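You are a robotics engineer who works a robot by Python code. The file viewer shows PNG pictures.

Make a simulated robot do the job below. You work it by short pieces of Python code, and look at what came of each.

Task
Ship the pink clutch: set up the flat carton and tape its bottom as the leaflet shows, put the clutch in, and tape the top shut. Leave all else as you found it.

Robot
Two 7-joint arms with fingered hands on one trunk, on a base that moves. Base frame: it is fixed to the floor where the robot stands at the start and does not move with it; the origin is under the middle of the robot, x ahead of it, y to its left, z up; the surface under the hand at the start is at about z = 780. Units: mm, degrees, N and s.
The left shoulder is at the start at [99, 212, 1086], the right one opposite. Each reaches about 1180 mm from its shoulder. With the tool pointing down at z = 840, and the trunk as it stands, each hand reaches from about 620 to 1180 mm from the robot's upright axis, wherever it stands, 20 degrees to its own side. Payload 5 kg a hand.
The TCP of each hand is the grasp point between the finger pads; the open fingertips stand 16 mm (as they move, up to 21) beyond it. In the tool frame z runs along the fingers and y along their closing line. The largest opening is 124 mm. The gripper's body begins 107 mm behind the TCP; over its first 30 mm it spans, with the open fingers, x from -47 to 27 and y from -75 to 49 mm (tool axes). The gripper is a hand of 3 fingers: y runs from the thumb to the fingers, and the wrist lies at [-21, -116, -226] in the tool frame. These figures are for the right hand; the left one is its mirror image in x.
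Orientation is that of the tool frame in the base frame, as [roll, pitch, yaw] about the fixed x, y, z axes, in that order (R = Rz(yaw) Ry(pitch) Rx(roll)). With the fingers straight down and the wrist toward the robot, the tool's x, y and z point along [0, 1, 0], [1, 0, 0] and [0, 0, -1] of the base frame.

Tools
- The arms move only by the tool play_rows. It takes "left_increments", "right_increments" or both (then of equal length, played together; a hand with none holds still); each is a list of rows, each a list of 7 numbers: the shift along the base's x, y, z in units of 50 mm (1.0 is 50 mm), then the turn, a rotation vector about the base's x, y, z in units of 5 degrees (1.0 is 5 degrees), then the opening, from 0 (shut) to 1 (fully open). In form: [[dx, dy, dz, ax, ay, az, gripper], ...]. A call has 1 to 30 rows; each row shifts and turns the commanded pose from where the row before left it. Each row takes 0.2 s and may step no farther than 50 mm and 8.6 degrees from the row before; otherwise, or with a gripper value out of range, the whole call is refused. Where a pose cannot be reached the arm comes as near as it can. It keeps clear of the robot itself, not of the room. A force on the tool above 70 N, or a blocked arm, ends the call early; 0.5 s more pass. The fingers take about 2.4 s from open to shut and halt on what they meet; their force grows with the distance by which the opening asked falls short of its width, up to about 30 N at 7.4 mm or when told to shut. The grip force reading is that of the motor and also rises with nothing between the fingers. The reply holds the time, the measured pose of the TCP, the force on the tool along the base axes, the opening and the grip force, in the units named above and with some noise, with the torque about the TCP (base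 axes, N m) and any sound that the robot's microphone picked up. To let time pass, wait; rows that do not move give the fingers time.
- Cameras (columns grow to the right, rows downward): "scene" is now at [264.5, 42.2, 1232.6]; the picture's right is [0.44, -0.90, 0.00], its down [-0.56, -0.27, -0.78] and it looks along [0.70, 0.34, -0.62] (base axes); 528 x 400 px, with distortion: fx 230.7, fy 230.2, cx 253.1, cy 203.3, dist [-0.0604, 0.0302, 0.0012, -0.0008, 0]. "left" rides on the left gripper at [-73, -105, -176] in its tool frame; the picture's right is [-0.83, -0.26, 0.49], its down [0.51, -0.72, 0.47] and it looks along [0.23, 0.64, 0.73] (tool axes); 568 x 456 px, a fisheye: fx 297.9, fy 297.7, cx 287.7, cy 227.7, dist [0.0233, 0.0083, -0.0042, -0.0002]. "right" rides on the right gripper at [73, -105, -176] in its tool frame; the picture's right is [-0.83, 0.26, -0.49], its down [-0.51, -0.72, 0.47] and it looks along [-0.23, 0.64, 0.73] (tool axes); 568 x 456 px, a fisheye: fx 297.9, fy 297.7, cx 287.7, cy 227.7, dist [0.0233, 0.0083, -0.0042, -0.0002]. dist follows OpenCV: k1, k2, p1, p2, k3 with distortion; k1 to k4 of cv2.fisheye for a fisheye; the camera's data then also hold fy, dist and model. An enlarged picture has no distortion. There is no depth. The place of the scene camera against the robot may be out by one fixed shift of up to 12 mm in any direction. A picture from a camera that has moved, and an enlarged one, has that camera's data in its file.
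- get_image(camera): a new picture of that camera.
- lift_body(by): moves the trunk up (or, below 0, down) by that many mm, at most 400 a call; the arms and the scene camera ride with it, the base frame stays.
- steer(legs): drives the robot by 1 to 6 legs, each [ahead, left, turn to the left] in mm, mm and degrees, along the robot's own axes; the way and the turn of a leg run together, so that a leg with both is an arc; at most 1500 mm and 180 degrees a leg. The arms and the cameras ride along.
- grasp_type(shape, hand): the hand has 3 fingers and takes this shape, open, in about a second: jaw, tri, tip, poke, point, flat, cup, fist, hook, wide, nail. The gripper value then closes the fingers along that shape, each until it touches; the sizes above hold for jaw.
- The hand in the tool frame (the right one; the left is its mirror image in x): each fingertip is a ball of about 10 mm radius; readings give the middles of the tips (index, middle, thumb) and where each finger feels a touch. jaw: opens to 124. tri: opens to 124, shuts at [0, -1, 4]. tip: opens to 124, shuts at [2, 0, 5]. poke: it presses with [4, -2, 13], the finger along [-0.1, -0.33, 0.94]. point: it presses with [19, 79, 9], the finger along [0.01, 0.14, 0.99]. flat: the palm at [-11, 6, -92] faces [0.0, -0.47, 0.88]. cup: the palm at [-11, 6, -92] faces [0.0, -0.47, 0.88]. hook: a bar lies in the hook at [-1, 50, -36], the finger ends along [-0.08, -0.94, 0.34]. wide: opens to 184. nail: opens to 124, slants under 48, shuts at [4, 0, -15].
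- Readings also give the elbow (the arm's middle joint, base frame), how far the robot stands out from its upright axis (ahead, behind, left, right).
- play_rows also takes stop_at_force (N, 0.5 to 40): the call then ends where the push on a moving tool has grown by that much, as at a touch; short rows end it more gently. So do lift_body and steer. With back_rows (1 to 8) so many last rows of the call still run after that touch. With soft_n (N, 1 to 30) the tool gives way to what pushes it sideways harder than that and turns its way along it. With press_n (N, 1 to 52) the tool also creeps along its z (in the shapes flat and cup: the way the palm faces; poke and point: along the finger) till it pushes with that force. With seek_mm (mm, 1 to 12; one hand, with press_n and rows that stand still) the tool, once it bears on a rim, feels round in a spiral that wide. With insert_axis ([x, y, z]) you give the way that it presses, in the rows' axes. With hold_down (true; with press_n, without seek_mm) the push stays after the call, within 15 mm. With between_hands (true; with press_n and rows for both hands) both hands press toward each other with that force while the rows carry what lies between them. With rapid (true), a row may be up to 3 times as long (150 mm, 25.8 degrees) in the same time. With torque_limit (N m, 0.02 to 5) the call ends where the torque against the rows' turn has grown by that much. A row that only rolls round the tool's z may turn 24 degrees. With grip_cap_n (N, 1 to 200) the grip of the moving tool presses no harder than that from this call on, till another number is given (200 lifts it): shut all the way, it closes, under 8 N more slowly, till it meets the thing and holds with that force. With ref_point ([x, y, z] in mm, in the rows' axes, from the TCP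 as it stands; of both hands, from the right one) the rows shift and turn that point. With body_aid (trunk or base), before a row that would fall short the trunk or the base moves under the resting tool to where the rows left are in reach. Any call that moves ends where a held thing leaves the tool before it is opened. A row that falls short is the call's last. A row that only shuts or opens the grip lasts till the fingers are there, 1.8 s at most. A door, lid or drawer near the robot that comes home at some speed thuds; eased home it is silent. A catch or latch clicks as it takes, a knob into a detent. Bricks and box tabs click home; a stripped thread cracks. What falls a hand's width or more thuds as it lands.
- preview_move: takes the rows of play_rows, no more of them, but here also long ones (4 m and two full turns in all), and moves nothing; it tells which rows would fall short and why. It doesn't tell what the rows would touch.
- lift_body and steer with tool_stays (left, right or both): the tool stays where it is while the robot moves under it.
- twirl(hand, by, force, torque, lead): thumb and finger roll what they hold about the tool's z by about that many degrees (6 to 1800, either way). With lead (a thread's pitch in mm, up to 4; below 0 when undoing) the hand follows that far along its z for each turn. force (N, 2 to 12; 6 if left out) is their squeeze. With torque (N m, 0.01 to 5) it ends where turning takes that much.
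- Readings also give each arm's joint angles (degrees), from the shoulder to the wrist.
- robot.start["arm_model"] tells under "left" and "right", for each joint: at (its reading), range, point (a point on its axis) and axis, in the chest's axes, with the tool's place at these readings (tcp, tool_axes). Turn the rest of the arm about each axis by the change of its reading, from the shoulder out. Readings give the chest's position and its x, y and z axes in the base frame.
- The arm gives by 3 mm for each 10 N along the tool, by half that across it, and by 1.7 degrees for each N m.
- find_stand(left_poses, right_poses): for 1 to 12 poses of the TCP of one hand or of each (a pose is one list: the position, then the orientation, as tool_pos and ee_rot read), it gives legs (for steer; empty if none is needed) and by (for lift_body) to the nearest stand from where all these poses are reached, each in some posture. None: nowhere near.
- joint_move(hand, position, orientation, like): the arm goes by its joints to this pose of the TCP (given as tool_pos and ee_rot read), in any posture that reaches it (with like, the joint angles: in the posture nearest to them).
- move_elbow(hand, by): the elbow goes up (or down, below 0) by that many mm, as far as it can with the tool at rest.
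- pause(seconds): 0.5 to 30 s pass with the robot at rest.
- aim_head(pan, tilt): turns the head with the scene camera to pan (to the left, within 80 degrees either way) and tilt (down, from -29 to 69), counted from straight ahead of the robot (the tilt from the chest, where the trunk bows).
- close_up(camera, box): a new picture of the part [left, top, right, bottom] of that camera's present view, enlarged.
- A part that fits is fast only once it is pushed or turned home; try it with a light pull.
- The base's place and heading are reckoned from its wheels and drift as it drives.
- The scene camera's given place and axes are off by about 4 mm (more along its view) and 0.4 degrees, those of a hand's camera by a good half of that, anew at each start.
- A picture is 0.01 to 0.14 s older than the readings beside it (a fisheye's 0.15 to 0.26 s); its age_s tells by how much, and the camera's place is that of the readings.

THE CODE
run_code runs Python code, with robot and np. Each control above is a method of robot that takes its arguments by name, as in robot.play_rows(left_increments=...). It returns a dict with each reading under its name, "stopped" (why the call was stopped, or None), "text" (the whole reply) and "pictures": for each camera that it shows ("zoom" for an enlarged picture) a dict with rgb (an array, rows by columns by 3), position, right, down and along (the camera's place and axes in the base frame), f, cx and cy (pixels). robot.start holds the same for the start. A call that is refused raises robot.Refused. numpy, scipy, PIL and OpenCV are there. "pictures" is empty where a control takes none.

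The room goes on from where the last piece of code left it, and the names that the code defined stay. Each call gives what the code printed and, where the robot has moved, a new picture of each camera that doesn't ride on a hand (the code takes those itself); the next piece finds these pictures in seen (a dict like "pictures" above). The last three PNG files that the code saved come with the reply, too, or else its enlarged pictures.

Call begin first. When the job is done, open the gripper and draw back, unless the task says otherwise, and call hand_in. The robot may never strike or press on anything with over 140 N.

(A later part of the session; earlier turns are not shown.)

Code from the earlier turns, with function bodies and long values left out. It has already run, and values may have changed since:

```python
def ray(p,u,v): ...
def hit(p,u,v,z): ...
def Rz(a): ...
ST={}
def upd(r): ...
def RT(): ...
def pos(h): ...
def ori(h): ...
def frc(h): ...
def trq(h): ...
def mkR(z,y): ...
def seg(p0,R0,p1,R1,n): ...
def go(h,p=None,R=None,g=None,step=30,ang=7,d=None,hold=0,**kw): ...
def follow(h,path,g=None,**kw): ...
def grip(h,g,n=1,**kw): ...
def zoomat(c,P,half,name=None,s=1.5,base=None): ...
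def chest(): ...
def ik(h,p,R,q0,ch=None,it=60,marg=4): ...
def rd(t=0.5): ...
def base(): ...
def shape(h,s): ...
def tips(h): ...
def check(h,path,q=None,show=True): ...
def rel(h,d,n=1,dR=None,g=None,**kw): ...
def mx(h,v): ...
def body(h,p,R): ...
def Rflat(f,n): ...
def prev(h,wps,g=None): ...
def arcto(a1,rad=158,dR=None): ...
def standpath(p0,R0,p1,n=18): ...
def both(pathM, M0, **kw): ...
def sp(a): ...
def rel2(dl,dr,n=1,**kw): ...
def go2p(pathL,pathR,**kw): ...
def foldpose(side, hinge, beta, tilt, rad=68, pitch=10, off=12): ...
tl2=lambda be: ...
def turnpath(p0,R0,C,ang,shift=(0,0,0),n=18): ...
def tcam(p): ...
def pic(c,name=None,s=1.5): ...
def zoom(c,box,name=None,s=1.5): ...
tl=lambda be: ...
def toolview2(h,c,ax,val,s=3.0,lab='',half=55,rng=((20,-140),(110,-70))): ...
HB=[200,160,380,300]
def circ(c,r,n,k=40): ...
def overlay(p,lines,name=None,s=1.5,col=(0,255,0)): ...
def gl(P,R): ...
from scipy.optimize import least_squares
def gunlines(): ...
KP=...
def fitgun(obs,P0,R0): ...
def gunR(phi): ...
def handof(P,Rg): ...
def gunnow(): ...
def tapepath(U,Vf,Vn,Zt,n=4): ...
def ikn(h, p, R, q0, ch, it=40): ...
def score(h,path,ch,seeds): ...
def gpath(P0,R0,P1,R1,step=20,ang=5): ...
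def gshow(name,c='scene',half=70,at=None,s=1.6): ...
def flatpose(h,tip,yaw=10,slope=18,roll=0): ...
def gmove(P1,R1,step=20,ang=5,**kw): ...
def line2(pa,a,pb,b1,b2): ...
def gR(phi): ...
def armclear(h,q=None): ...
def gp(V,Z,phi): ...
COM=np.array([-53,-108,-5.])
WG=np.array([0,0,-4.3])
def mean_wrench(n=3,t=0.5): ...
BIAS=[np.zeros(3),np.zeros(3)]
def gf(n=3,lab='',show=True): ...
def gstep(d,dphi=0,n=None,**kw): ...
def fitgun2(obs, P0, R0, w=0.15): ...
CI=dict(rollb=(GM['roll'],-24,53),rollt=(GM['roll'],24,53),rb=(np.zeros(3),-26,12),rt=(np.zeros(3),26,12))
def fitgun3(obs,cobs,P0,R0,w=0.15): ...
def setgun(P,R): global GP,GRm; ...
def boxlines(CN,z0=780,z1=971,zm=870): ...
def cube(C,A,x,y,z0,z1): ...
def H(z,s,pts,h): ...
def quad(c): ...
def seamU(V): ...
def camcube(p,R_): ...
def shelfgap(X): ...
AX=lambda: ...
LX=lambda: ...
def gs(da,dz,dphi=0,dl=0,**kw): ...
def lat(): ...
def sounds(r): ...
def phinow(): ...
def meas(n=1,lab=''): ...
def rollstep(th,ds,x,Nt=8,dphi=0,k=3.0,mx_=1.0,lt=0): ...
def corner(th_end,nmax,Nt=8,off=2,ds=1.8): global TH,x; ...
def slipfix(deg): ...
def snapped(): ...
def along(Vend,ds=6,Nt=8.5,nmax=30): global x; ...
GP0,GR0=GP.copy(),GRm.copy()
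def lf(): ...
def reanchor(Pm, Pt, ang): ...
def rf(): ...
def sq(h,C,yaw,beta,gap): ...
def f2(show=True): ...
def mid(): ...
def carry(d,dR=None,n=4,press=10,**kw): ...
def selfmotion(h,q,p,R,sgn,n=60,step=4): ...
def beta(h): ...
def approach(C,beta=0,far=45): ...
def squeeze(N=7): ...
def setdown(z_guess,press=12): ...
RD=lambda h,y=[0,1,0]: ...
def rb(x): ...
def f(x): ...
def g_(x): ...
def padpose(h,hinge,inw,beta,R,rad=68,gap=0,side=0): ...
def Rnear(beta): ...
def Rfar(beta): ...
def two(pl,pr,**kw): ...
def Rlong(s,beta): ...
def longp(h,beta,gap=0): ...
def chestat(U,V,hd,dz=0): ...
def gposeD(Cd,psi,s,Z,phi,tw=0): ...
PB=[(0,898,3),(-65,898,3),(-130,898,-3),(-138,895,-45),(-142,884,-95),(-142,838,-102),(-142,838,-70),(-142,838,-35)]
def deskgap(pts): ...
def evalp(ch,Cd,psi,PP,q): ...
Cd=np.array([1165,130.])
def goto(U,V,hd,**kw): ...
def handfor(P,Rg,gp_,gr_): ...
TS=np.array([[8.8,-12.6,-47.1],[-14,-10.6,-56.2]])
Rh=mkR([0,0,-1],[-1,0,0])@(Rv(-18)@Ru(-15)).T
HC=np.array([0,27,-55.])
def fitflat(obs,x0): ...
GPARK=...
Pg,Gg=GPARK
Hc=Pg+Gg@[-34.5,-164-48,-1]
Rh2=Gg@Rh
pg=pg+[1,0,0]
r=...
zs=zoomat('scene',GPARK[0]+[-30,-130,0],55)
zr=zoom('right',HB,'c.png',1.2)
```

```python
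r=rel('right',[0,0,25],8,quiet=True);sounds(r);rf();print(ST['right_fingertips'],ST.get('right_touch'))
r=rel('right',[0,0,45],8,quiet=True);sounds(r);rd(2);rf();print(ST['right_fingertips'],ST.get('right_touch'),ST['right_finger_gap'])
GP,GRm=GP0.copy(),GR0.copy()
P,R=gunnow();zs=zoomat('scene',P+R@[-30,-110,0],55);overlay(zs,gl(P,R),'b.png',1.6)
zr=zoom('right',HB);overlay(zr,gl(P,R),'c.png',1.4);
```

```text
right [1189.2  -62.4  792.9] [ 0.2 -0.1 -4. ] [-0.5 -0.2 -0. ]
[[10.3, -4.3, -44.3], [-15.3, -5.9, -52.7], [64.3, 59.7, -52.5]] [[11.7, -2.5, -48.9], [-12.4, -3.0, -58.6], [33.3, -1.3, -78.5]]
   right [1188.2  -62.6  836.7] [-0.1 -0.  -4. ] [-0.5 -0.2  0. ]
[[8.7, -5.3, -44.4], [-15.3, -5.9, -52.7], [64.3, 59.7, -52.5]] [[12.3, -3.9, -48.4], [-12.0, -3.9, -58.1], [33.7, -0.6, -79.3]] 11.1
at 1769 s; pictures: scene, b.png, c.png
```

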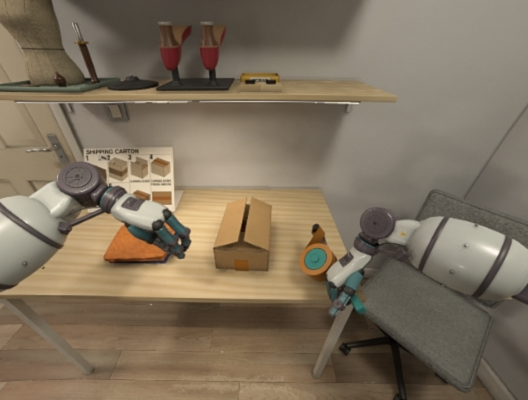

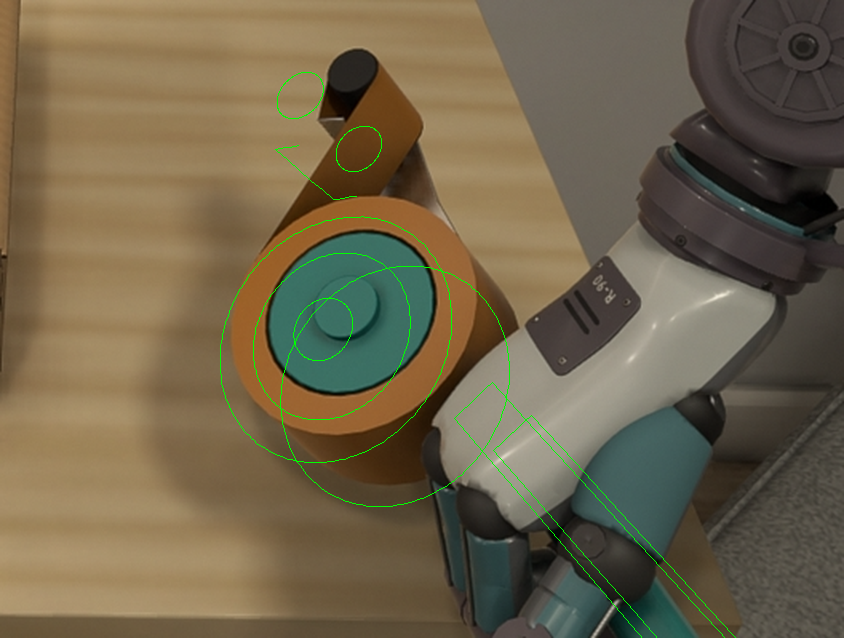

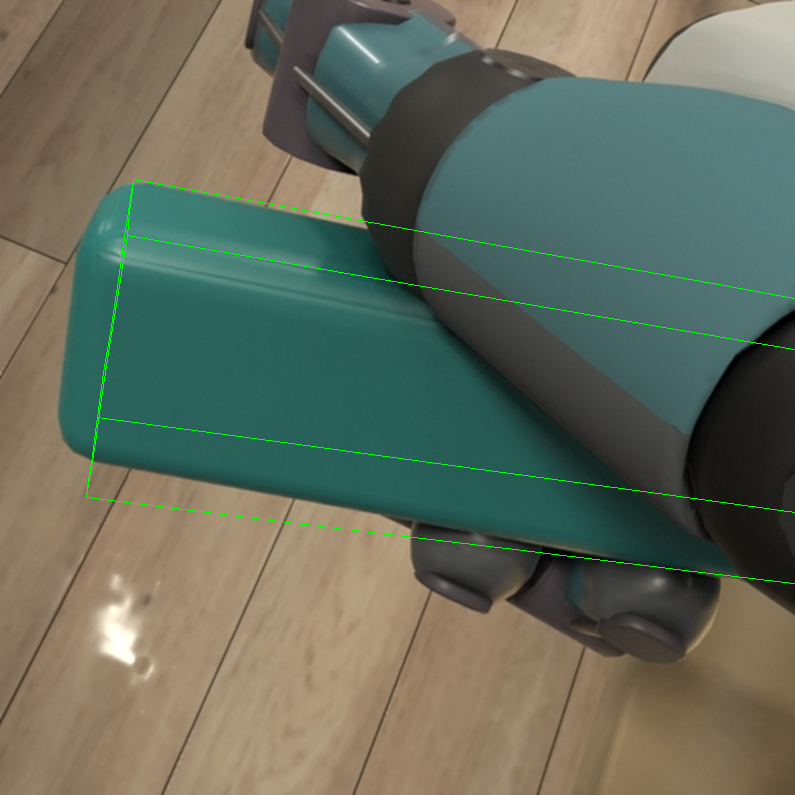

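```python
obs=[(zs,'rtop',353/1.6,71/1.6),(zs,'hub',346/1.6,308/1.6),(zs,'btip',319/1.6,119/1.6),(zr,'bb',62/1.4,445/1.4),(zr,'bt',95/1.4,232/1.4)]
P2,R2=fitgun3(obs,[],P,R,w=0.1);setgun(P2,R2);overlay(zs,gl(P2,R2),'b.png',1.6)
P,R=gunnow();YAW=-20
P1=np.array([1230,150,1000.]);path=gpath(P,R,P1,gR(-65),20,5)
path+=gpath(P1,gR(-65),[1330,60,980],gR(-20),20,5)
q=np.array(ST['right_joint angles'])
for p,R_ in path[::4]+path[-1:]:
    q,e,a,pts=ik('right',p,R_,q);print(p.round(),round(e),q.round(),'wr',pts[5].round(),'elb',pts[3].round(),'cam',(p+R_@[73,-105,-176]).round())
```

```text
resid [0.3 0.8 0.8 1.2 1.1] [] shift [-0.6 -3.7 -2.8] turn [ 3.3  6.7 -5.3]
GP [-201.5   17.2 -150.2] GR [[-0.06, -0.93, 0.36], [-0.92, 0.19, 0.35], [-0.39, -0.31, -0.87]]
[1178.  -65.  837.] 0 [ 78.  58. -68. 101. -79.  79. 133.] wr [1252.   27. 1063.] elb [1512. -328. 1120.] cam [1246.  -79. 1044.]
[1138.  -71.  851.] 0 [ 71.  60. -63. 101. -64.  69. 126.] wr [1288.   10. 1040.] elb [1524. -359. 1106.] cam [1265.  -93. 1026.]
[1100.  -69.  881.] 0 [ 63.  61. -56. 101. -47.  61. 118.] wr [1310.   -9. 1011.] elb [1529. -387. 1087.] cam [1272. -109. 1009.]
[1071.  -62.  926.] 0 [ 54.  60. -49. 101. -30.  56. 108.] wr [1317.  -29.  982.] elb [1525. -412. 1060.] cam [1268. -123.  995.]
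[1056.  -50.  982.] 0 [ 45.  57. -40. 102. -13.  54.  99.] wr [1309.  -47.  957.] elb [1512. -436. 1023.] cam [1256. -135.  988.]
[1058.  -35. 1044.] 0 [ 38.  51. -31. 104.   1.  52.  91.] wr [1289.  -63.  942.] elb [1484. -459.  975.] cam [1239. -144.  991.]
[1078.  -20. 1107.] 0 [ 32.  43. -22. 106.  13.  50.  86.] wr [1260.  -74.  938.] elb [1438. -480.  922.] cam [1219. -149. 1003.]
[1120.   -5. 1164.] 0 [ 28.  35. -13. 111.  25.  42.  83.] wr [1246.  -93.  961.] elb [1395. -503.  884.] cam [1217. -157. 1042.]
[1188.   18. 1206.] 0 [ 23.  37.  -1. 120.  39.  19.  87.] wr [1290. -133. 1029.] elb [1409. -536.  890.] cam [1272. -167. 1129.]
[1260.   54. 1222.] 0 [ 23.  34.  11. 123.  49.  -8.  91.] wr [1344. -148. 1092.] elb [1395. -533.  880.] cam [1338. -147. 1199.]
[1260.   54. 1222.] 0 [ 23.  34.  11. 123.  49.  -8.  91.] wr [1344. -148. 1092.] elb [1395. -533.  880.] cam [1338. -147. 1199.]
at 1769 s; pictures: b.png
```

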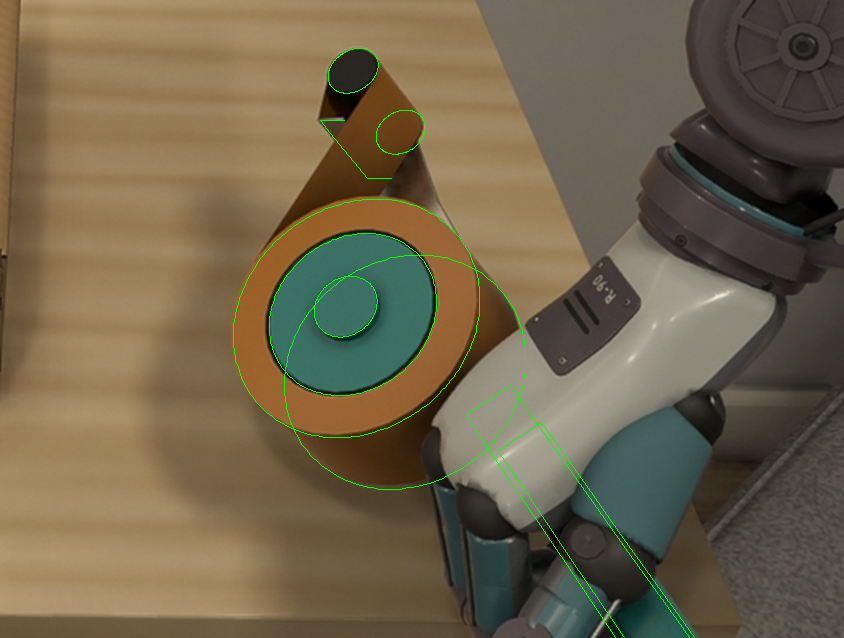

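```python
r=follow('right',path,quiet=True);sounds(r);print(r['stopped'],gunnow()[0],ST['right_joint angles'],ST['right_fingertips'])
b0=base();c0=chest()
aD=np.array([0.7071,0.7071,0]);lD=np.array([0.7071,-0.7071,0])
def leftD(s,l,z=896,yaw=18): return flatpose('left',np.r_[Cd,z]+aD*s+lD*l,yaw=yaw,slope=19)
out=[]
for dz in (0,-90):
 for U in (620,700,780,860):
  for V in (-400,-460,-520,-600):
    for hd in (65,75,85):
        ch=chestat(U,V,hd,dz);q=np.array([84,10,-35,43,55,-84,133.])
        q,e1,m1,d1=evalp(ch,Cd,45,[(145,840,88),(142,884,88),(138,895,45),(130,898,3),(40,898,3)],q)
        q,e2,m2,d2=evalp(ch,Cd,45,PB,np.array([50,15,-25,120,5,-55,130.]))
        ql,el,ml,_=ikn('left',*leftD(65,-10),[80,30,-50,70,100,-60,-40],ch)
        out.append((dz,U,V,hd,m1-e1,m2-e2,ml-el,d2))
out=np.array(out)
for nm,k in (('A',np.minimum(out[:,4],out[:,6])),('B',np.minimum(out[:,5],out[:,6])),('all',out[:,4:7].min(1))):
    print(nm);print(out[np.argsort(-k)[:6]].round().astype(int))
```

```text
None [1330.1   60.4  979.9] [23.5, 34.1, 10.9, 122.9, 42.6, -7.6, 97.8] [[9.4, -8.4, -45.4], [-14.0, -9.5, -54.4], [64.1, 59.3, -52.4]]
A
[[   0  780 -460   75   24    5   38   76]
 [ -90  780 -520   85   23    2   40   76]
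 [ -90  700 -400   65   22  -19   28   76]
 [   0  780 -400   65   21    2   26   76]
 [   0  700 -400   75   21    0   39   76]
 [ -90  860 -520   75   21    7   34   76]]
B
[[  -90   620  -600    65 -1551    25    44    76]
 [  -90   620  -600    75  -208    21    32    76]
 [    0   700  -600    75  -183    21    39    76]
 [  -90   700  -600    65  -190    21    52    76]
 [  -90   700  -600    75  -152    19    41    76]
 [    0   700  -600    65 -1806    19    50    76]]
all
[[   0  860 -460   65   18   10   26   76]
 [   0  860 -520   85   21    8   45   76]
 [ -90  860 -520   75   21    7   34   76]
 [   0  860 -520   75    7   12   39   76]
 [   0  860 -460   75   20    5   32   76]
 [   0  780 -460   75   24    5   38   76]]
at 1778 s; pictures: scene
```

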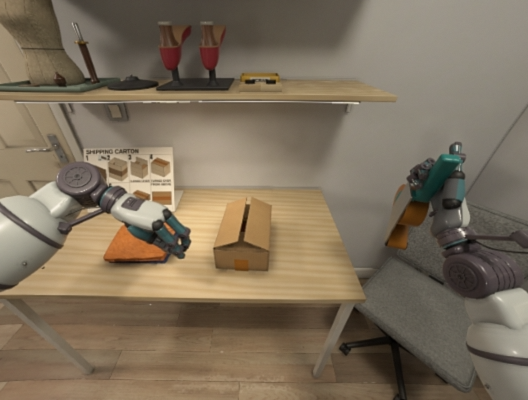

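```python
r=go('left',d=[0,-80,0],quiet=True)
goto(790,-455,75)
r=grip('left',1.0,2,quiet=True);print(pos('left'),gunnow()[0])
r=upd(robot.aim_head(pan=-12,tilt=38))
b=pic('scene','s.png',1.8)
z=zoomat('scene',[882,235,850],70,'a.png',1.6,base=b)
za=zoomat('scene',[1200,20,780],50,'b.png',1.6,base=b)
```

```text
None [ 791.1 -449.    74.6]
[ 754.7   78.7 1041.1] [1374.8  101.2  980.4]
at 1791 s; pictures: scene, s.png, a.png, b.png
```

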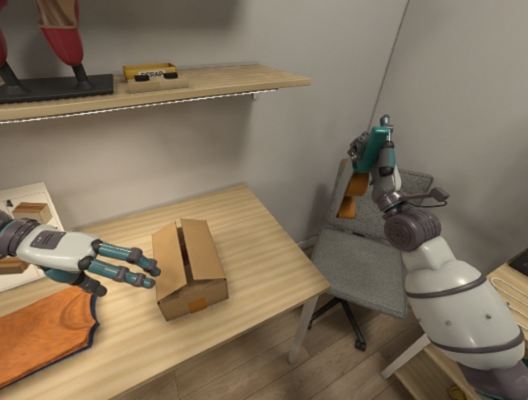

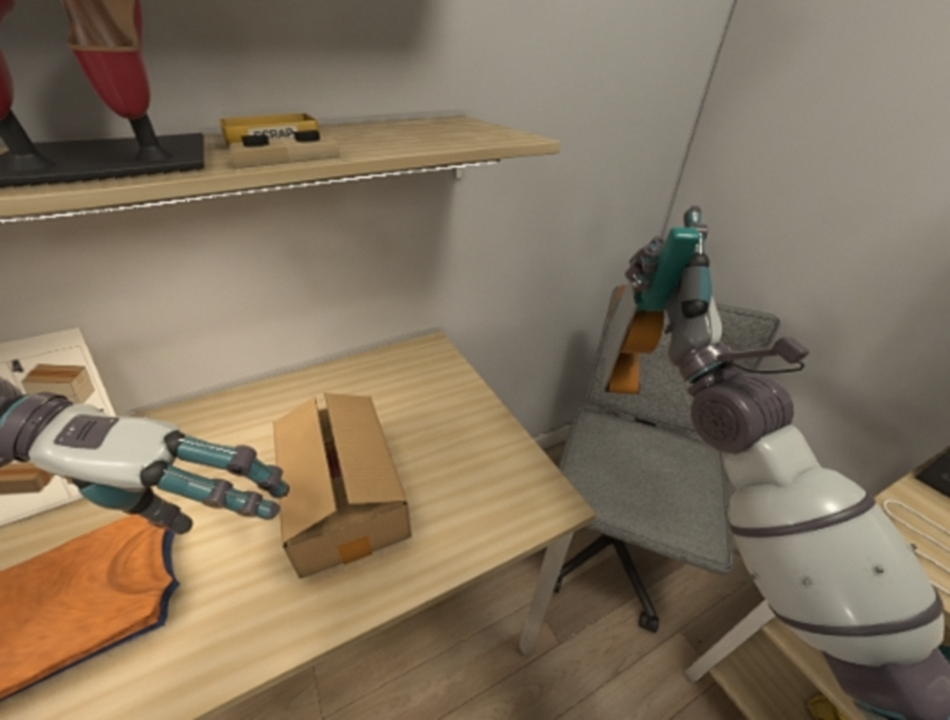

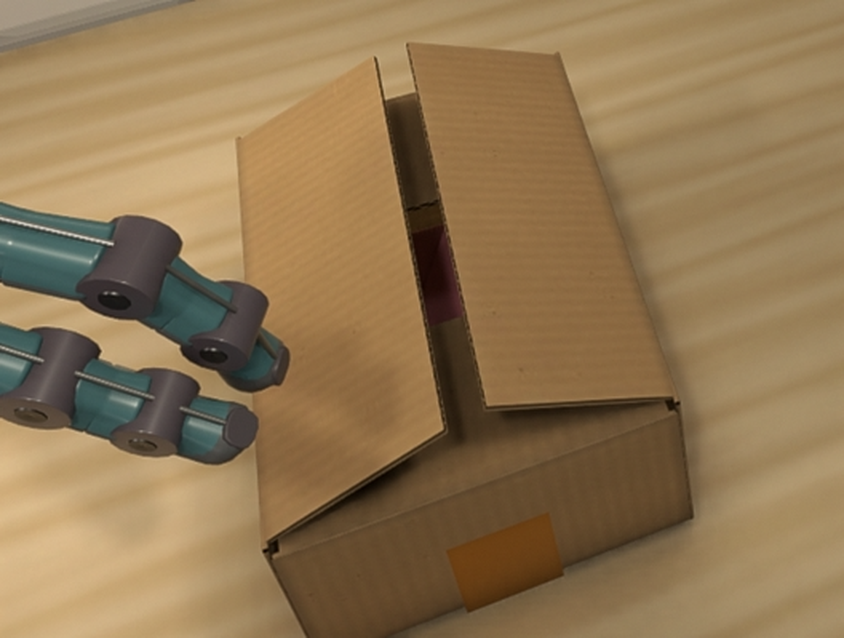

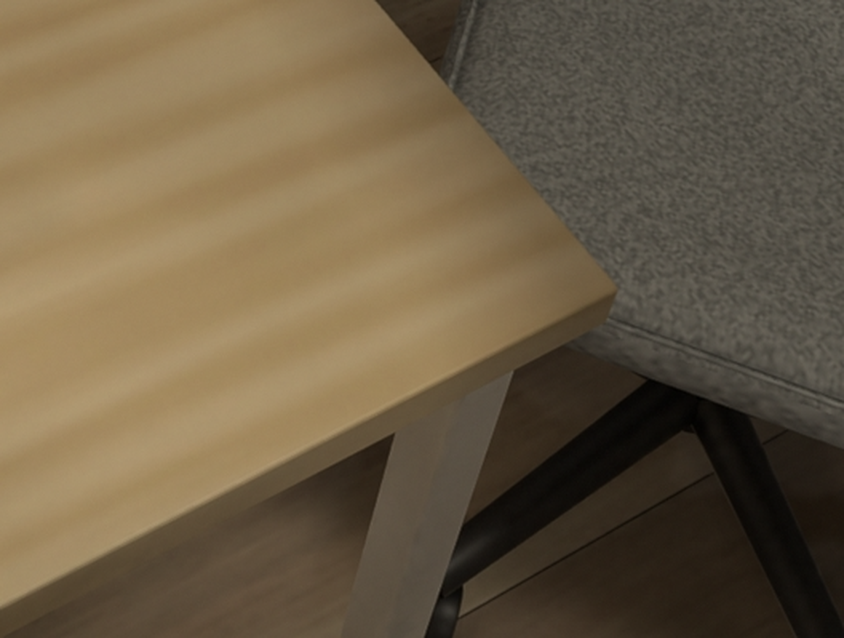

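```python
cor=hit(za,616/1.6,289/1.6,779);e2=hit(za,5/1.6,605/1.6,779);e3=hit(za,378/1.6,2/1.6,779);print(cor,e2,e3,np.degrees(np.arctan2(*(cor-e2)[1::-1])))
reanchor(cor,[1270,-7],0)
c=H(z,1.6,[(263,551),(680,403),(558,54),(237,139)],882);quad(c);c=c+(np.array([1270,-7])-cor[:2]);Cs=c.mean(0);print(Cs)
Y0=np.degrees(np.arctan2(*((c[3]-c[0])+(c[2]-c[1]))[::-1]))-90;print(Y0)
def pushpose(C,yaw,gap):
    Q=Rz(yaw);R=Q@mkR([0.7071,0,-0.7071],[0,1,0])
    B=np.array(ST['left_fingertips'])@R.T;k=np.argmax(B[:2]@Q[:,0]);
    p=np.r_[C,832]-Q[:,0]*(91+10+gap)-Q[:,0]*((B[k]+B[2])@Q[:,0]/2)
    return p,R
p,R_=pushpose(Cs,Y0,0);print(p,(p+np.array(ST['left_fingertips'])@R_.T),body('left',p,R_))
def arc(C0,y0,C1,y1,n):
    # Hermite curve: moves along the wall normal at both ends
    L=np.linalg.norm(C1-C0);t0=Rz(y0)[:2,0]*L;t1=Rz(y1)[:2,0]*L;out=[]
    for t in np.linspace(0,1,n+1):
        C=(2*t**3-3*t**2+1)*C0+(t**3-2*t**2+t)*t0+(-2*t**3+3*t**2)*C1+(t**3-t**2)*t1
        out.append((C,y0+(y1-y0)*t))
    return out
AR=arc(Cs,Y0,Cd,-45,40)
p0,R0=pushpose(Cs,Y0,30)
q,_,_=check('left',seg(pos('left'),ori('left'),p0+[0,0,110],R0,12)+[(p0,R0)]);check('left',[pushpose(C,y,0) for C,y in AR[::4]],q)
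```

```text
[1275.3   -3.6  779. ] [1009.9    1.1  779. ] [1280.6  154.   779. ] -1.0056236603505355
{'o': array([475.2,  47.9,   0. ]), 'a': -18.06} [ 786.1 -452.3   74.6]
[[788.4, 120.6], [971.1, 105.8], [996.9, 362.7], [814.7, 377.4]] short dir -4.6 long dir 84.2 skew -1.2 len 183.0 258.0
[887.5 238.2]
-5.793184825022692
[782.2 248.9 832. ] [[797.8 318.6 835.4]
 [781.4 321.5 816.9]
 [776.1 176.8 830.6]] {'cam': array([ 699.,  152., 1008.]), 'wrist': array([597., 151., 977.]), 'heel': array([664., 165., 942.]), 'thumbbase': array([735., 203., 881.]), 'knuckle': array([719., 290., 899.])}
check left err 0.2 margin 24 q [ 51.  65. -52. 112.  44. -24.  79.] elbow [ 223. -106. 1080.]
check left err 0.0 margin 31 q [ 78.  31. -73.  88.  87. -35.  24.] elbow [ 486.   60. 1025.]
at 1791 s; pictures: none, as the robot has not moved
```

```python
r=go('left',p0+[0,0,110],R0,quiet=True);r=go('left',p0,R0,step=15,quiet=True)
r=go('left',*pushpose(Cs,Y0,0),step=5,quiet=True);lf()
pp=[pushpose(C,y,0) for C,y in AR]
r=follow('left',pp[1:21],quiet=True);sounds(r);lf()
def boxq(C,yaw): return C+np.array([[-91.5,-129],[91.5,-129],[91.5,129],[-91.5,129]])@Rz(yaw)[:2,:2].T
z=zoomat('scene',[*AR[20][0],850],75);overlay(z,boxlines(boxq(*AR[20]),780,882,882),'a.png',1.6);
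```

```text
left tips [[797.0, 320.0, 835.0], [781.0, 323.0, 815.0], [775.0, 178.0, 830.0]] [-1.  -0.4  0.4]
   left tips [[980.0, 310.0, 834.0], [966.0, 320.0, 817.0], [912.0, 185.0, 831.0]] [-0.3 -0.3 -0.1]
at 1807 s; pictures: scene, a.png
```

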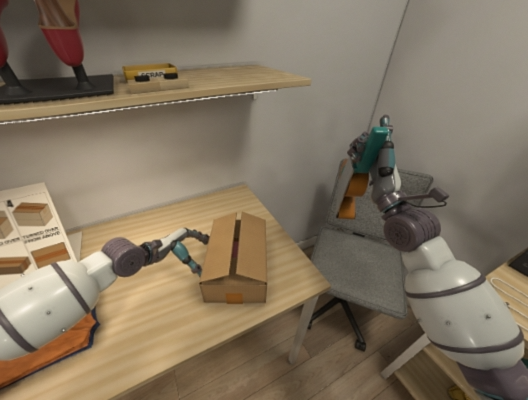

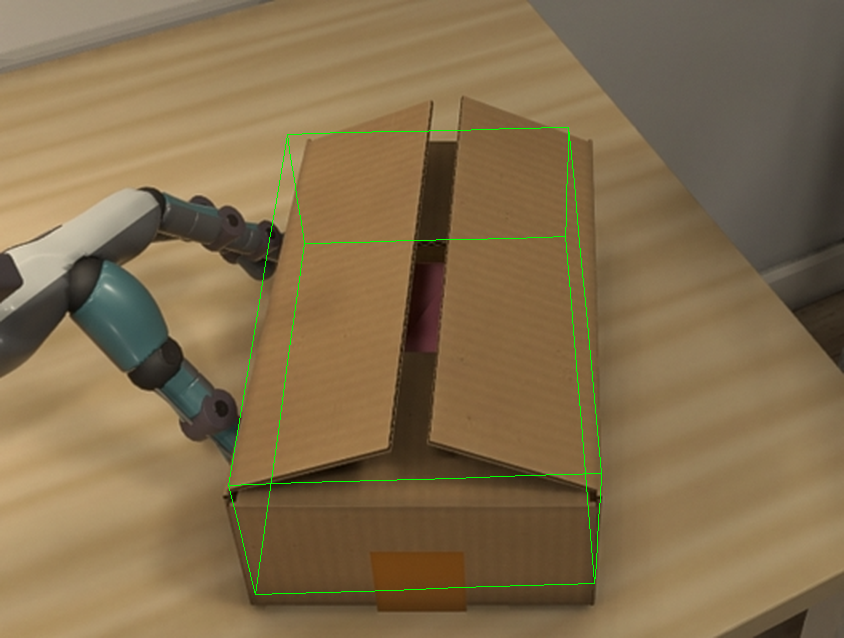

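```python
def boxpose(c):
    return c.mean(0),np.degrees(np.arctan2(*((c[3]-c[0])+(c[2]-c[1]))[::-1]))-90
c=H(z,1.6,[(224,497),(601,499),(592,141),(307,140)],882);quad(c);C1_,y1_=boxpose(c);print(C1_,y1_,AR[20])
p,R_=pos('left'),ori('left');off=Rz(-y1_)@(p-np.r_[C1_,0]);Rrel=Rz(-y1_)@R_
AR2=arc(C1_,y1_,Cd,-45,22)
pp=[(np.r_[C,0]+Rz(y)@off,Rz(y)@Rrel) for C,y in AR2]
r=follow('left',pp[1:],quiet=True);sounds(r);lf()
r=rel('left',-lD*25,4,quiet=True)
z=zoomat('scene',[*Cd,840],75);overlay(z,boxlines(boxq(Cd,-45),780,882,882),'a.png',1.6);
```

```text
[[895.0, 124.1], [1056.8, 38.9], [1181.8, 265.6], [1019.0, 351.2]] short dir -27.8 long dir 61.2 skew -1.0 len 183.0 259.0
[1038.2  195. ] -28.75592520552005 (array([1037. ,  206.7]), np.float64(-25.396592412511346))
   left tips [[1143.0, 259.0, 836.0], [1131.0, 271.0, 817.0], [1046.0, 160.0, 833.0]] [-0.9  0.8 -0.4]
at 1814 s; pictures: scene, a.png
```

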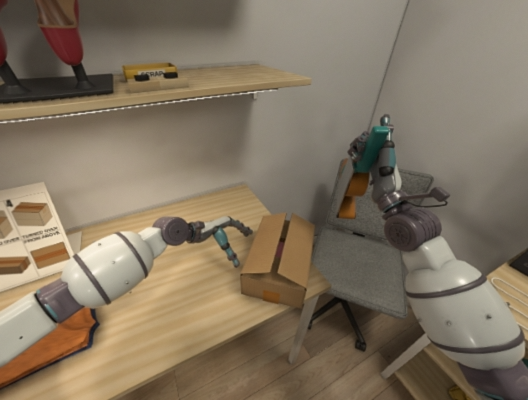

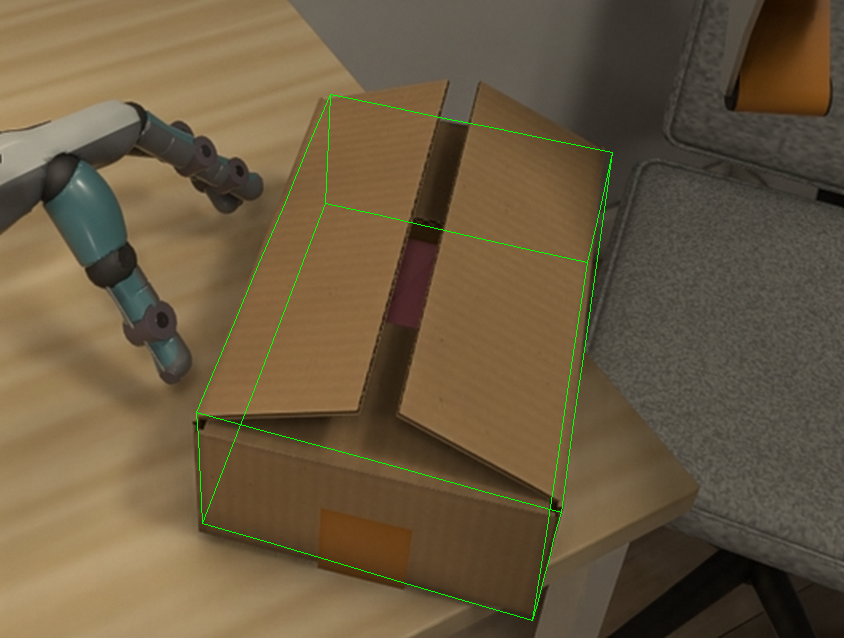

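```python
r=rel('left',lD*(25+15),8,quiet=True);lf()
r=rel('left',-lD*30,4,quiet=True);r=rel('left',[-10,0,140],6,quiet=True)
z=zoomat('scene',[*Cd,840],75);overlay(z,boxlines(boxq(Cd,-45),780,882,882),'a.png',1.6);
```

```text
left tips [[1152.0, 243.0, 835.0], [1141.0, 258.0, 816.0], [1052.0, 143.0, 830.0]] [-0.5  1.3  0.5]
at 1819 s; pictures: scene, a.png
```

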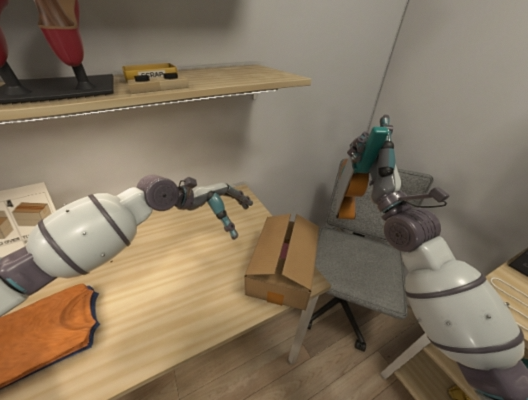

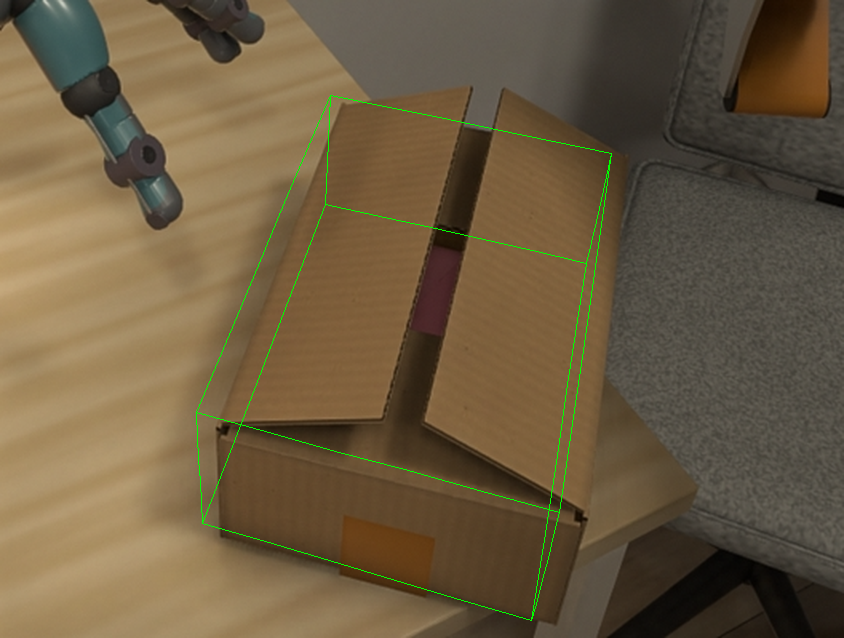

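```python
c=H(z,1.6,[(216,431),(587,519),(629,157),(342,103)],882);quad(c);Cd,YAW=boxpose(c);YAW+=0.5;print(Cd,YAW);CN=c
def BX(s,l,z): return np.r_[Cd,0]+AX()*s+LX()*l+[0,0,z]
def slz(P): d=np.array(P)-np.r_[Cd,0];return np.array([d@AX(),d@LX(),P[2]])
def lat(): return slz(gunnow()[0])[1]
def gf(n=3,lab='',show=False):
    F,T,Pm,FL=mean_wrench(n);P,R=gunnow();p=pos('right')
    Fr=F-WG-BIAS[0];Tr=T-np.cross((P+R@COM-p)/1000,WG)-BIAS[1];Q=Rz(-YAW);r=Q@(P-p)/1000;f_=Q@Fr;t_=Q@Tr
    A=np.array([[1/0.3,0],[0,1/0.3],[-r[2]/0.06,r[1]/0.06]]);b=np.array([f_[1]/0.3,f_[2]/0.3,t_[0]/0.06]);x=np.linalg.lstsq(A,b,rcond=None)[0]
    return x,Fr,Tr
def meas(n=1,lab=''):
    x,Fr,Tr=gf(n);P,R=gunnow();G=P+R@[-34.5,-215,0]
    tq=(Tr+np.cross((pos('right')-G)/1000,Fr)+np.cross((P+R@COM-G)/1000,WG))@LX()
    th=np.degrees(np.arctan2(x[1],x[0]));th+=360*(th<-90);S=slz(P)
    print(lab,'s %.1f z %.1f lat %.1f phi %.1f | Fa %.1f Fz %.1f N %.1f dir %.0f | gripT %.2f | L'%(S[0],S[2],S[1],phinow(),x[0],x[1],np.hypot(*x),th,tq),(Rz(-YAW)@frc('left')).round(0))
    return x,th,tq
def leftD(s,l,z=896,gam=63): return flatpose('left',BX(s,l,z),yaw=YAW+gam,slope=19)
p1,R1=leftD(62,-9,950);print(p1,body('left',p1,R1))
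check('left',seg(pos('left'),ori('left'),p1+[-20,0,30],R1,14)+[leftD(62,-9,890)])
r=go('left',p1+[-20,0,40],R1,quiet=True);shape('left','flat');r=go('left',p1,R1,quiet=True)
print([slz(t).round(1) for t in tips('left')],ST['left_joint angles'])
z=zoomat('scene',[*Cd,880],75,'a.png',1.6)
```

```text
[[1013.3, 89.3], [1147.7, -34.6], [1328.1, 148.8], [1194.7, 275.7]] short dir -43.1 long dir 45.6 skew -1.3 len 183.0 260.0
[1171.   119.8] -43.874795796235134
[1106.4  119.8  882.3] {'cam': array([ 978.,   -2., 1009.]), 'wrist': array([ 921.,   78., 1052.]), 'heel': array([970.,  73., 993.]), 'thumbbase': array([1042.,   92.,  925.]), 'knuckle': array([1105.,  119.,  984.])}
check left err 0.1 margin 28 q [ 74.  31. -78. 109.  29. -37.  31.] elbow [ 479.   42. 1003.]
[array([ 35.2,  13.6, 948. ]), array([ 63.3,  -6.6, 951.3]), array([-29.5,  20.6, 960.9])] [78.0, 31.4, -76.5, 112.9, 32.9, -42.3, 31.7]
at 1824 s; pictures: scene, a.png
```

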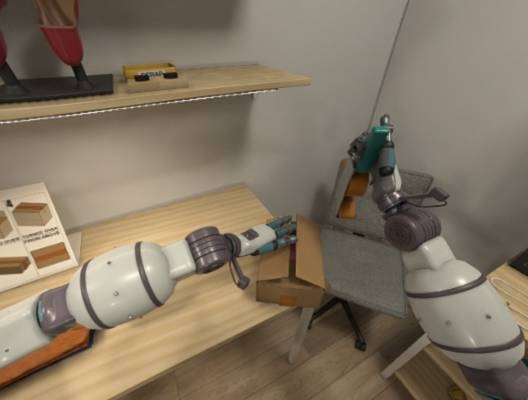

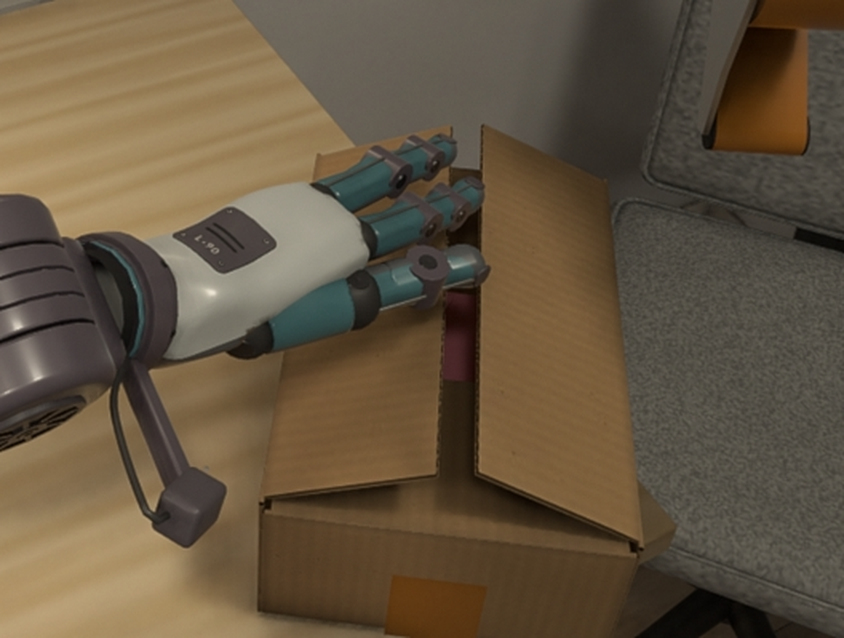

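```python
p1,R1=leftD(62,-12,945,gam=76);r=go('left',p1,R1,quiet=True,step=10,ang=4);print([slz(t).round(1) for t in tips('left')])
r=rel('left',[0,0,-25],6,quiet=True);lf()
z=zoomat('scene',BX(30,0,890),50,'a.png',1.6)
r=rel('left',[0,0,-28],8,quiet=True);F=lf()
for i in range(6):
    if F[2]>17:break
    r=rel('left',[0,0,-min(4,(20-F[2])/1.6)],2,quiet=True);F=lf()
print([slz(t).round(1) for t in tips('left')],ST.get('left_touch'))
z=zoomat('scene',BX(0,0,880),65,'b.png',1.6)
```

```text
[array([ 41.5,  12.9, 948.9]), array([ 62.2, -13.4, 947.1]), array([-22. ,  34.2, 956.5])]
   left tips [[1211.0, 139.0, 923.0], [1206.0, 174.0, 923.0], [1182.0, 79.0, 931.0]] [ 0.  -0.   2.2]
   left tips [[1209.0, 141.0, 899.0], [1202.0, 177.0, 898.0], [1180.0, 82.0, 906.0]] [-2.2  1.8  5.2]
   left tips [[1209.0, 142.0, 894.0], [1203.0, 175.0, 894.0], [1182.0, 82.0, 902.0]] [-1.3  2.2  5.5]
   left tips [[1208.0, 141.0, 892.0], [1204.0, 175.0, 893.0], [1181.0, 82.0, 899.0]] [-1.3  2.2  7.1]
   left tips [[1208.0, 141.0, 893.0], [1204.0, 176.0, 894.0], [1179.0, 82.0, 899.0]] [-1.6  1.9 10.4]
   left tips [[1210.0, 140.0, 891.0], [1204.0, 175.0, 891.0], [1179.0, 81.0, 896.0]] [ 1.2  2.6 13.7]
   left tips [[1208.0, 139.0, 892.0], [1203.0, 173.0, 892.0], [1180.0, 77.0, 896.0]] [ 0.9  2.8 18.2]
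[array([ 39.7,  13.1, 891.8]), array([ 60.8, -13.8, 892. ]), array([-24.7,  36.6, 895.9])] [[-16.2, 115.7, -24.2], [14.6, 128.0, -17.8], [-52.7, 62.7, -49.8]]
at 1837 s; pictures: scene, a.png, b.png
```

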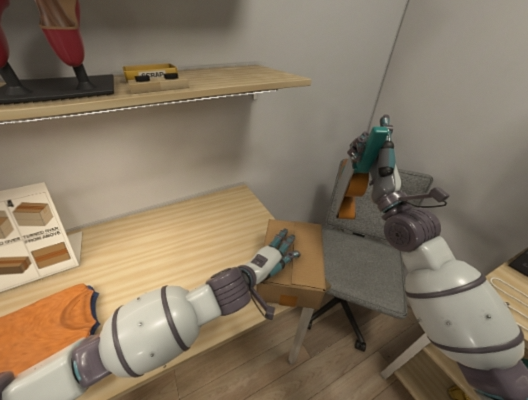

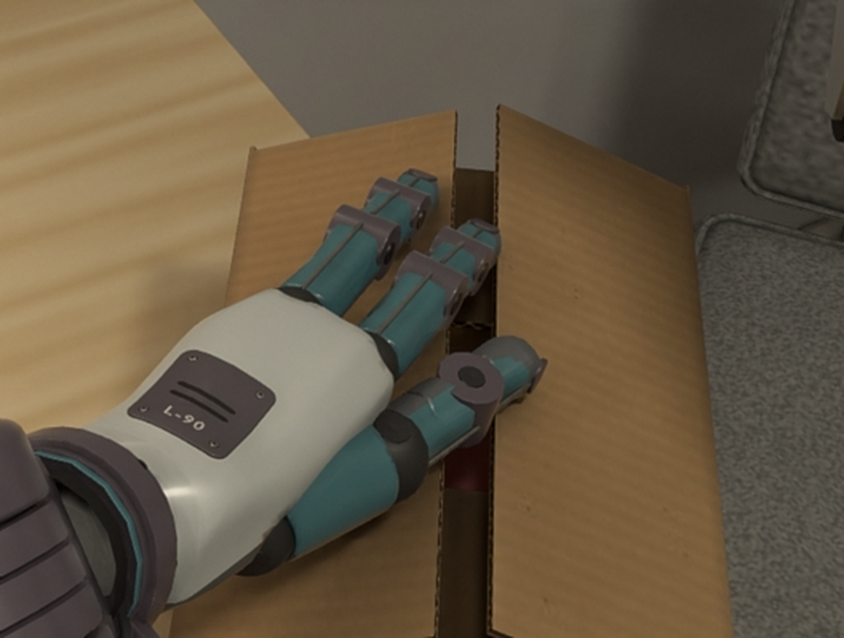

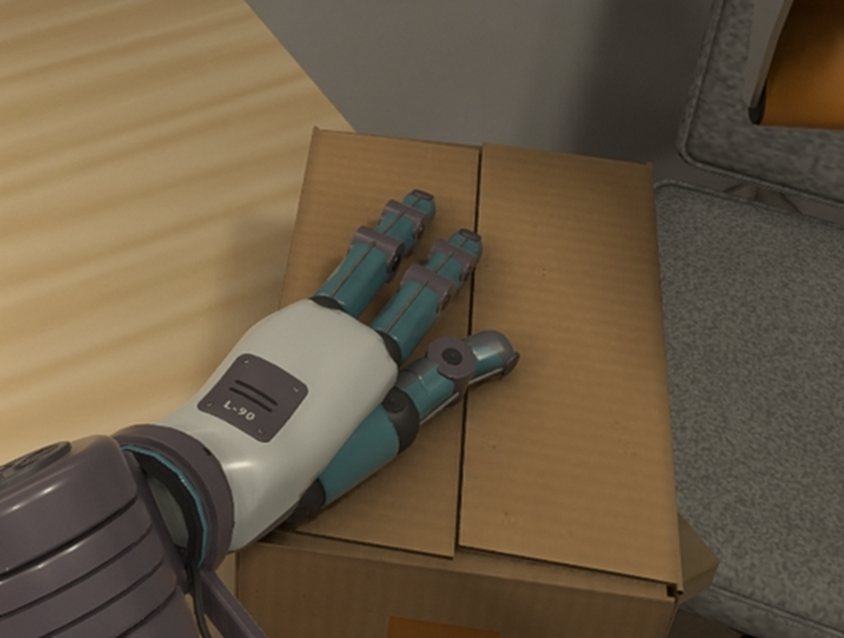

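```python
import inspect
p=pic('scene','a.png',2)
z=zoomat('scene',BX(0,0,883),95,None,1.6,base=p)
overlay(z,boxlines(boxq(Cd,YAW),780,883,883)+[[BX(-130,0,883),BX(130,0,883)]],'b.png',1.6)
pl=pic('left','c.png',1.6)
print(Cd,YAW,frc('left'),[slz(t) for t in tips('left')] )
print(KP,CI)
```

```text
[1171.   119.8] -43.874795796235134 [ 0.1  1.5 17.6] [array([ 39.7,  13.1, 891.8]), array([ 60.8, -13.8, 892. ]), array([-24.7,  36.6, 895.9])]
{'hub': array([ -59.5, -104. ,   30. ]), 'rtop': array([ 0.,  0., 26.]), 'rbot': array([  0.,   0., -26.]), 'butt': array([ -34.5, -291.5,    0. ]), 'bt': array([ -24.5, -291.5,   16. ]), 'bb': array([ -24.5, -291.5,  -16. ]), 'btip': array([-25., -12.,  25.]), 'bbot': array([-25., -12., -25.]), 'p1': array([ -24., -178.,  -30.]), 'p2': array([ -74., -178.,  -30.]), 'rollb': array([ -59.5, -104. ,  -24. ])} {'rollb': (array([ -59.5, -104. ,    0. ]), -24, 53), 'rollt': (array([ -59.5, -104. ,    0. ]), 24, 53), 'rb': (array([0., 0., 0.]), -26, 12), 'rt': (array([0., 0., 0.]), 26, 12)}
at 1837 s; pictures: a.png, b.png, c.png
```

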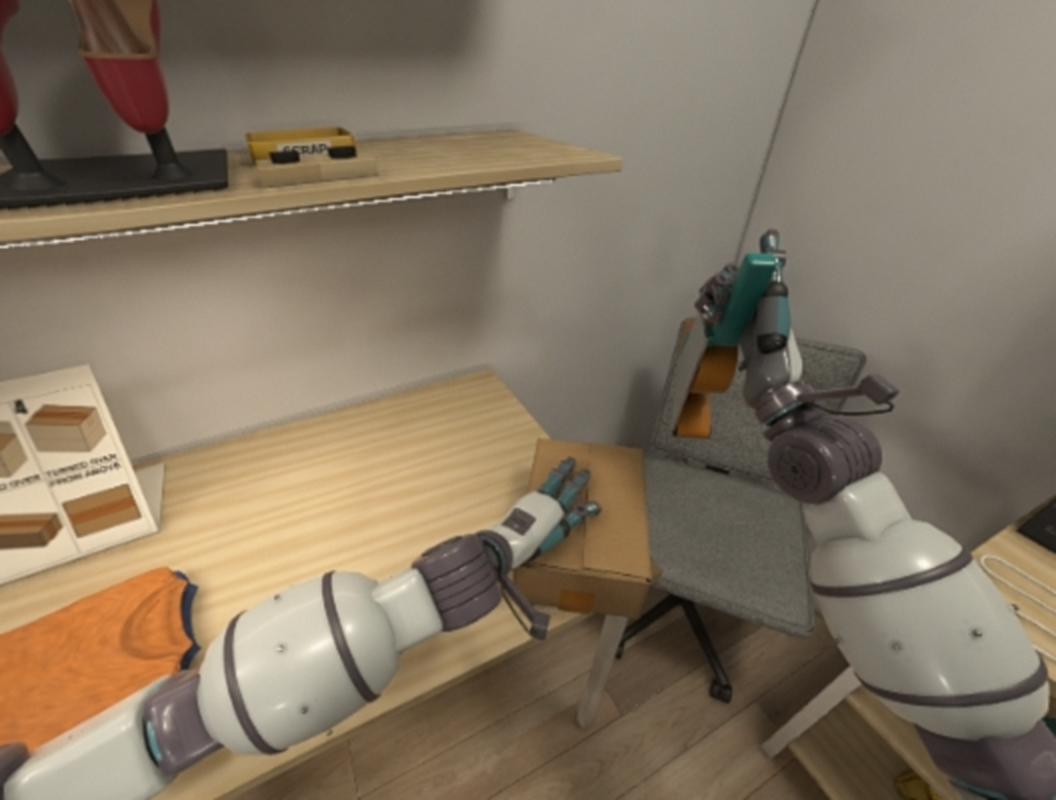

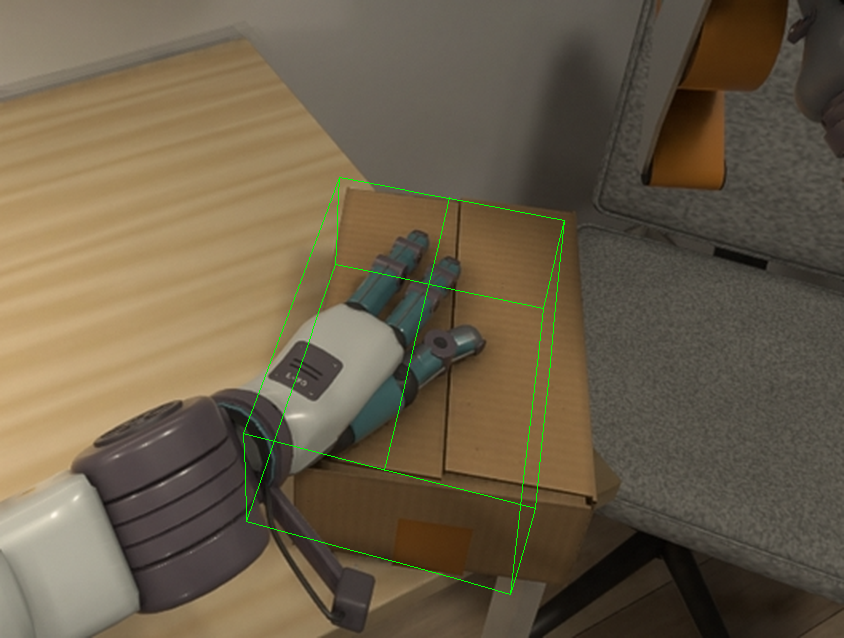

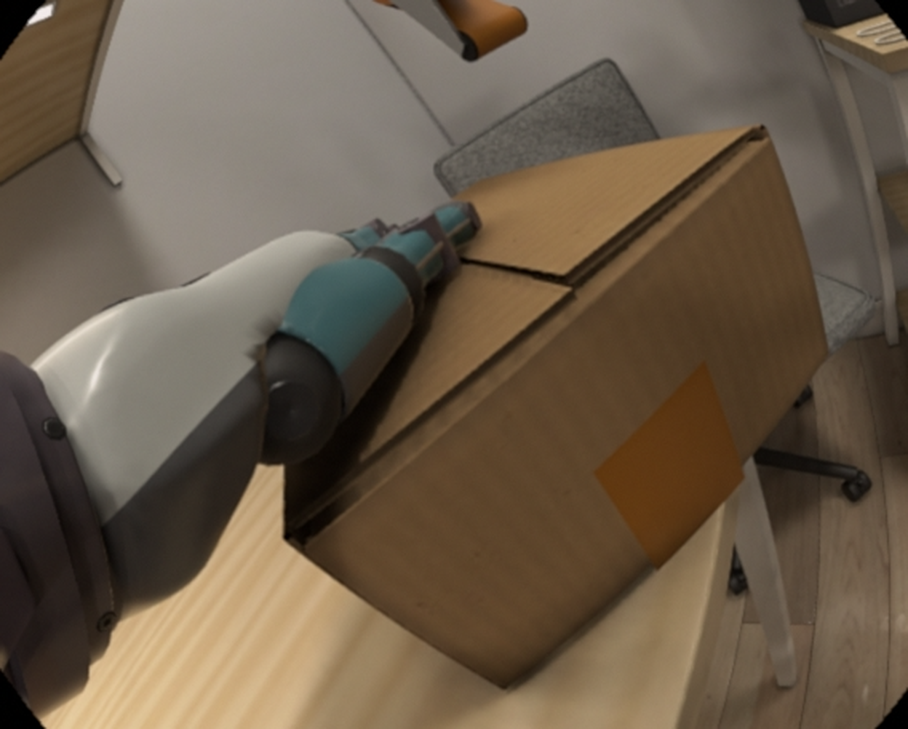

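```python
a=H(z,1.6,[(347,188),(577,212),(593,497),(459,202),(445,474)],883);print(a)
print([slz(np.r_[q,883]).round(1) for q in a])
b=H(pl,1.6,[(287,540),(763,128),(572,289)],882);print(b,[slz(np.r_[q,883]).round(1) for q in b])
c=H(pl,1.6,[(505,688),(828,352),(655,570)],780);print(c,[slz(np.r_[q,780]).round(1) for q in c])
# desk corner check
zz=zoomat('scene',[1270,-7,780],40,None,1.6,base=p)
overlay(zz,[[[1100,-7,780],[1270,-7,780],[1270,200,780]]],'b.png',1.6)
overlay(pl,[[[1000,-7,780],[1100,-7,780],[1270,-7,780],[1270,200,780]]],'c.png',1.6)
```

```text
[[1193.1  262.2]
 [1341.8  152.6]
 [1182.9  -46.7]
 [1264.9  205.8]
 [1112.7    7.2]]
[array([118. , -82.7, 883. ]), array([142. , 100.4, 883. ]), array([-111.8,  124. ,  883. ]), array([127.1,   8.2, 883. ]), array([-121.6,   36.1,  883. ])]
[[1037.2   56.2]
 [1188.   -51.2]
 [1114.4    5.4]] [array([-138.6,  -52.3,  883. ]), array([-111.5,  130.8,  883. ]), array([-121.6,   38.5,  883. ])]
[[1038.    56.8]
 [1190.6  -52.2]
 [1091.2   14.5]] [array([-137.5,  -52.2,  780. ]), array([-110.4,  133.4,  780. ]), array([-131.2,   15.4,  780. ])]
at 1837 s; pictures: b.png, c.png
```

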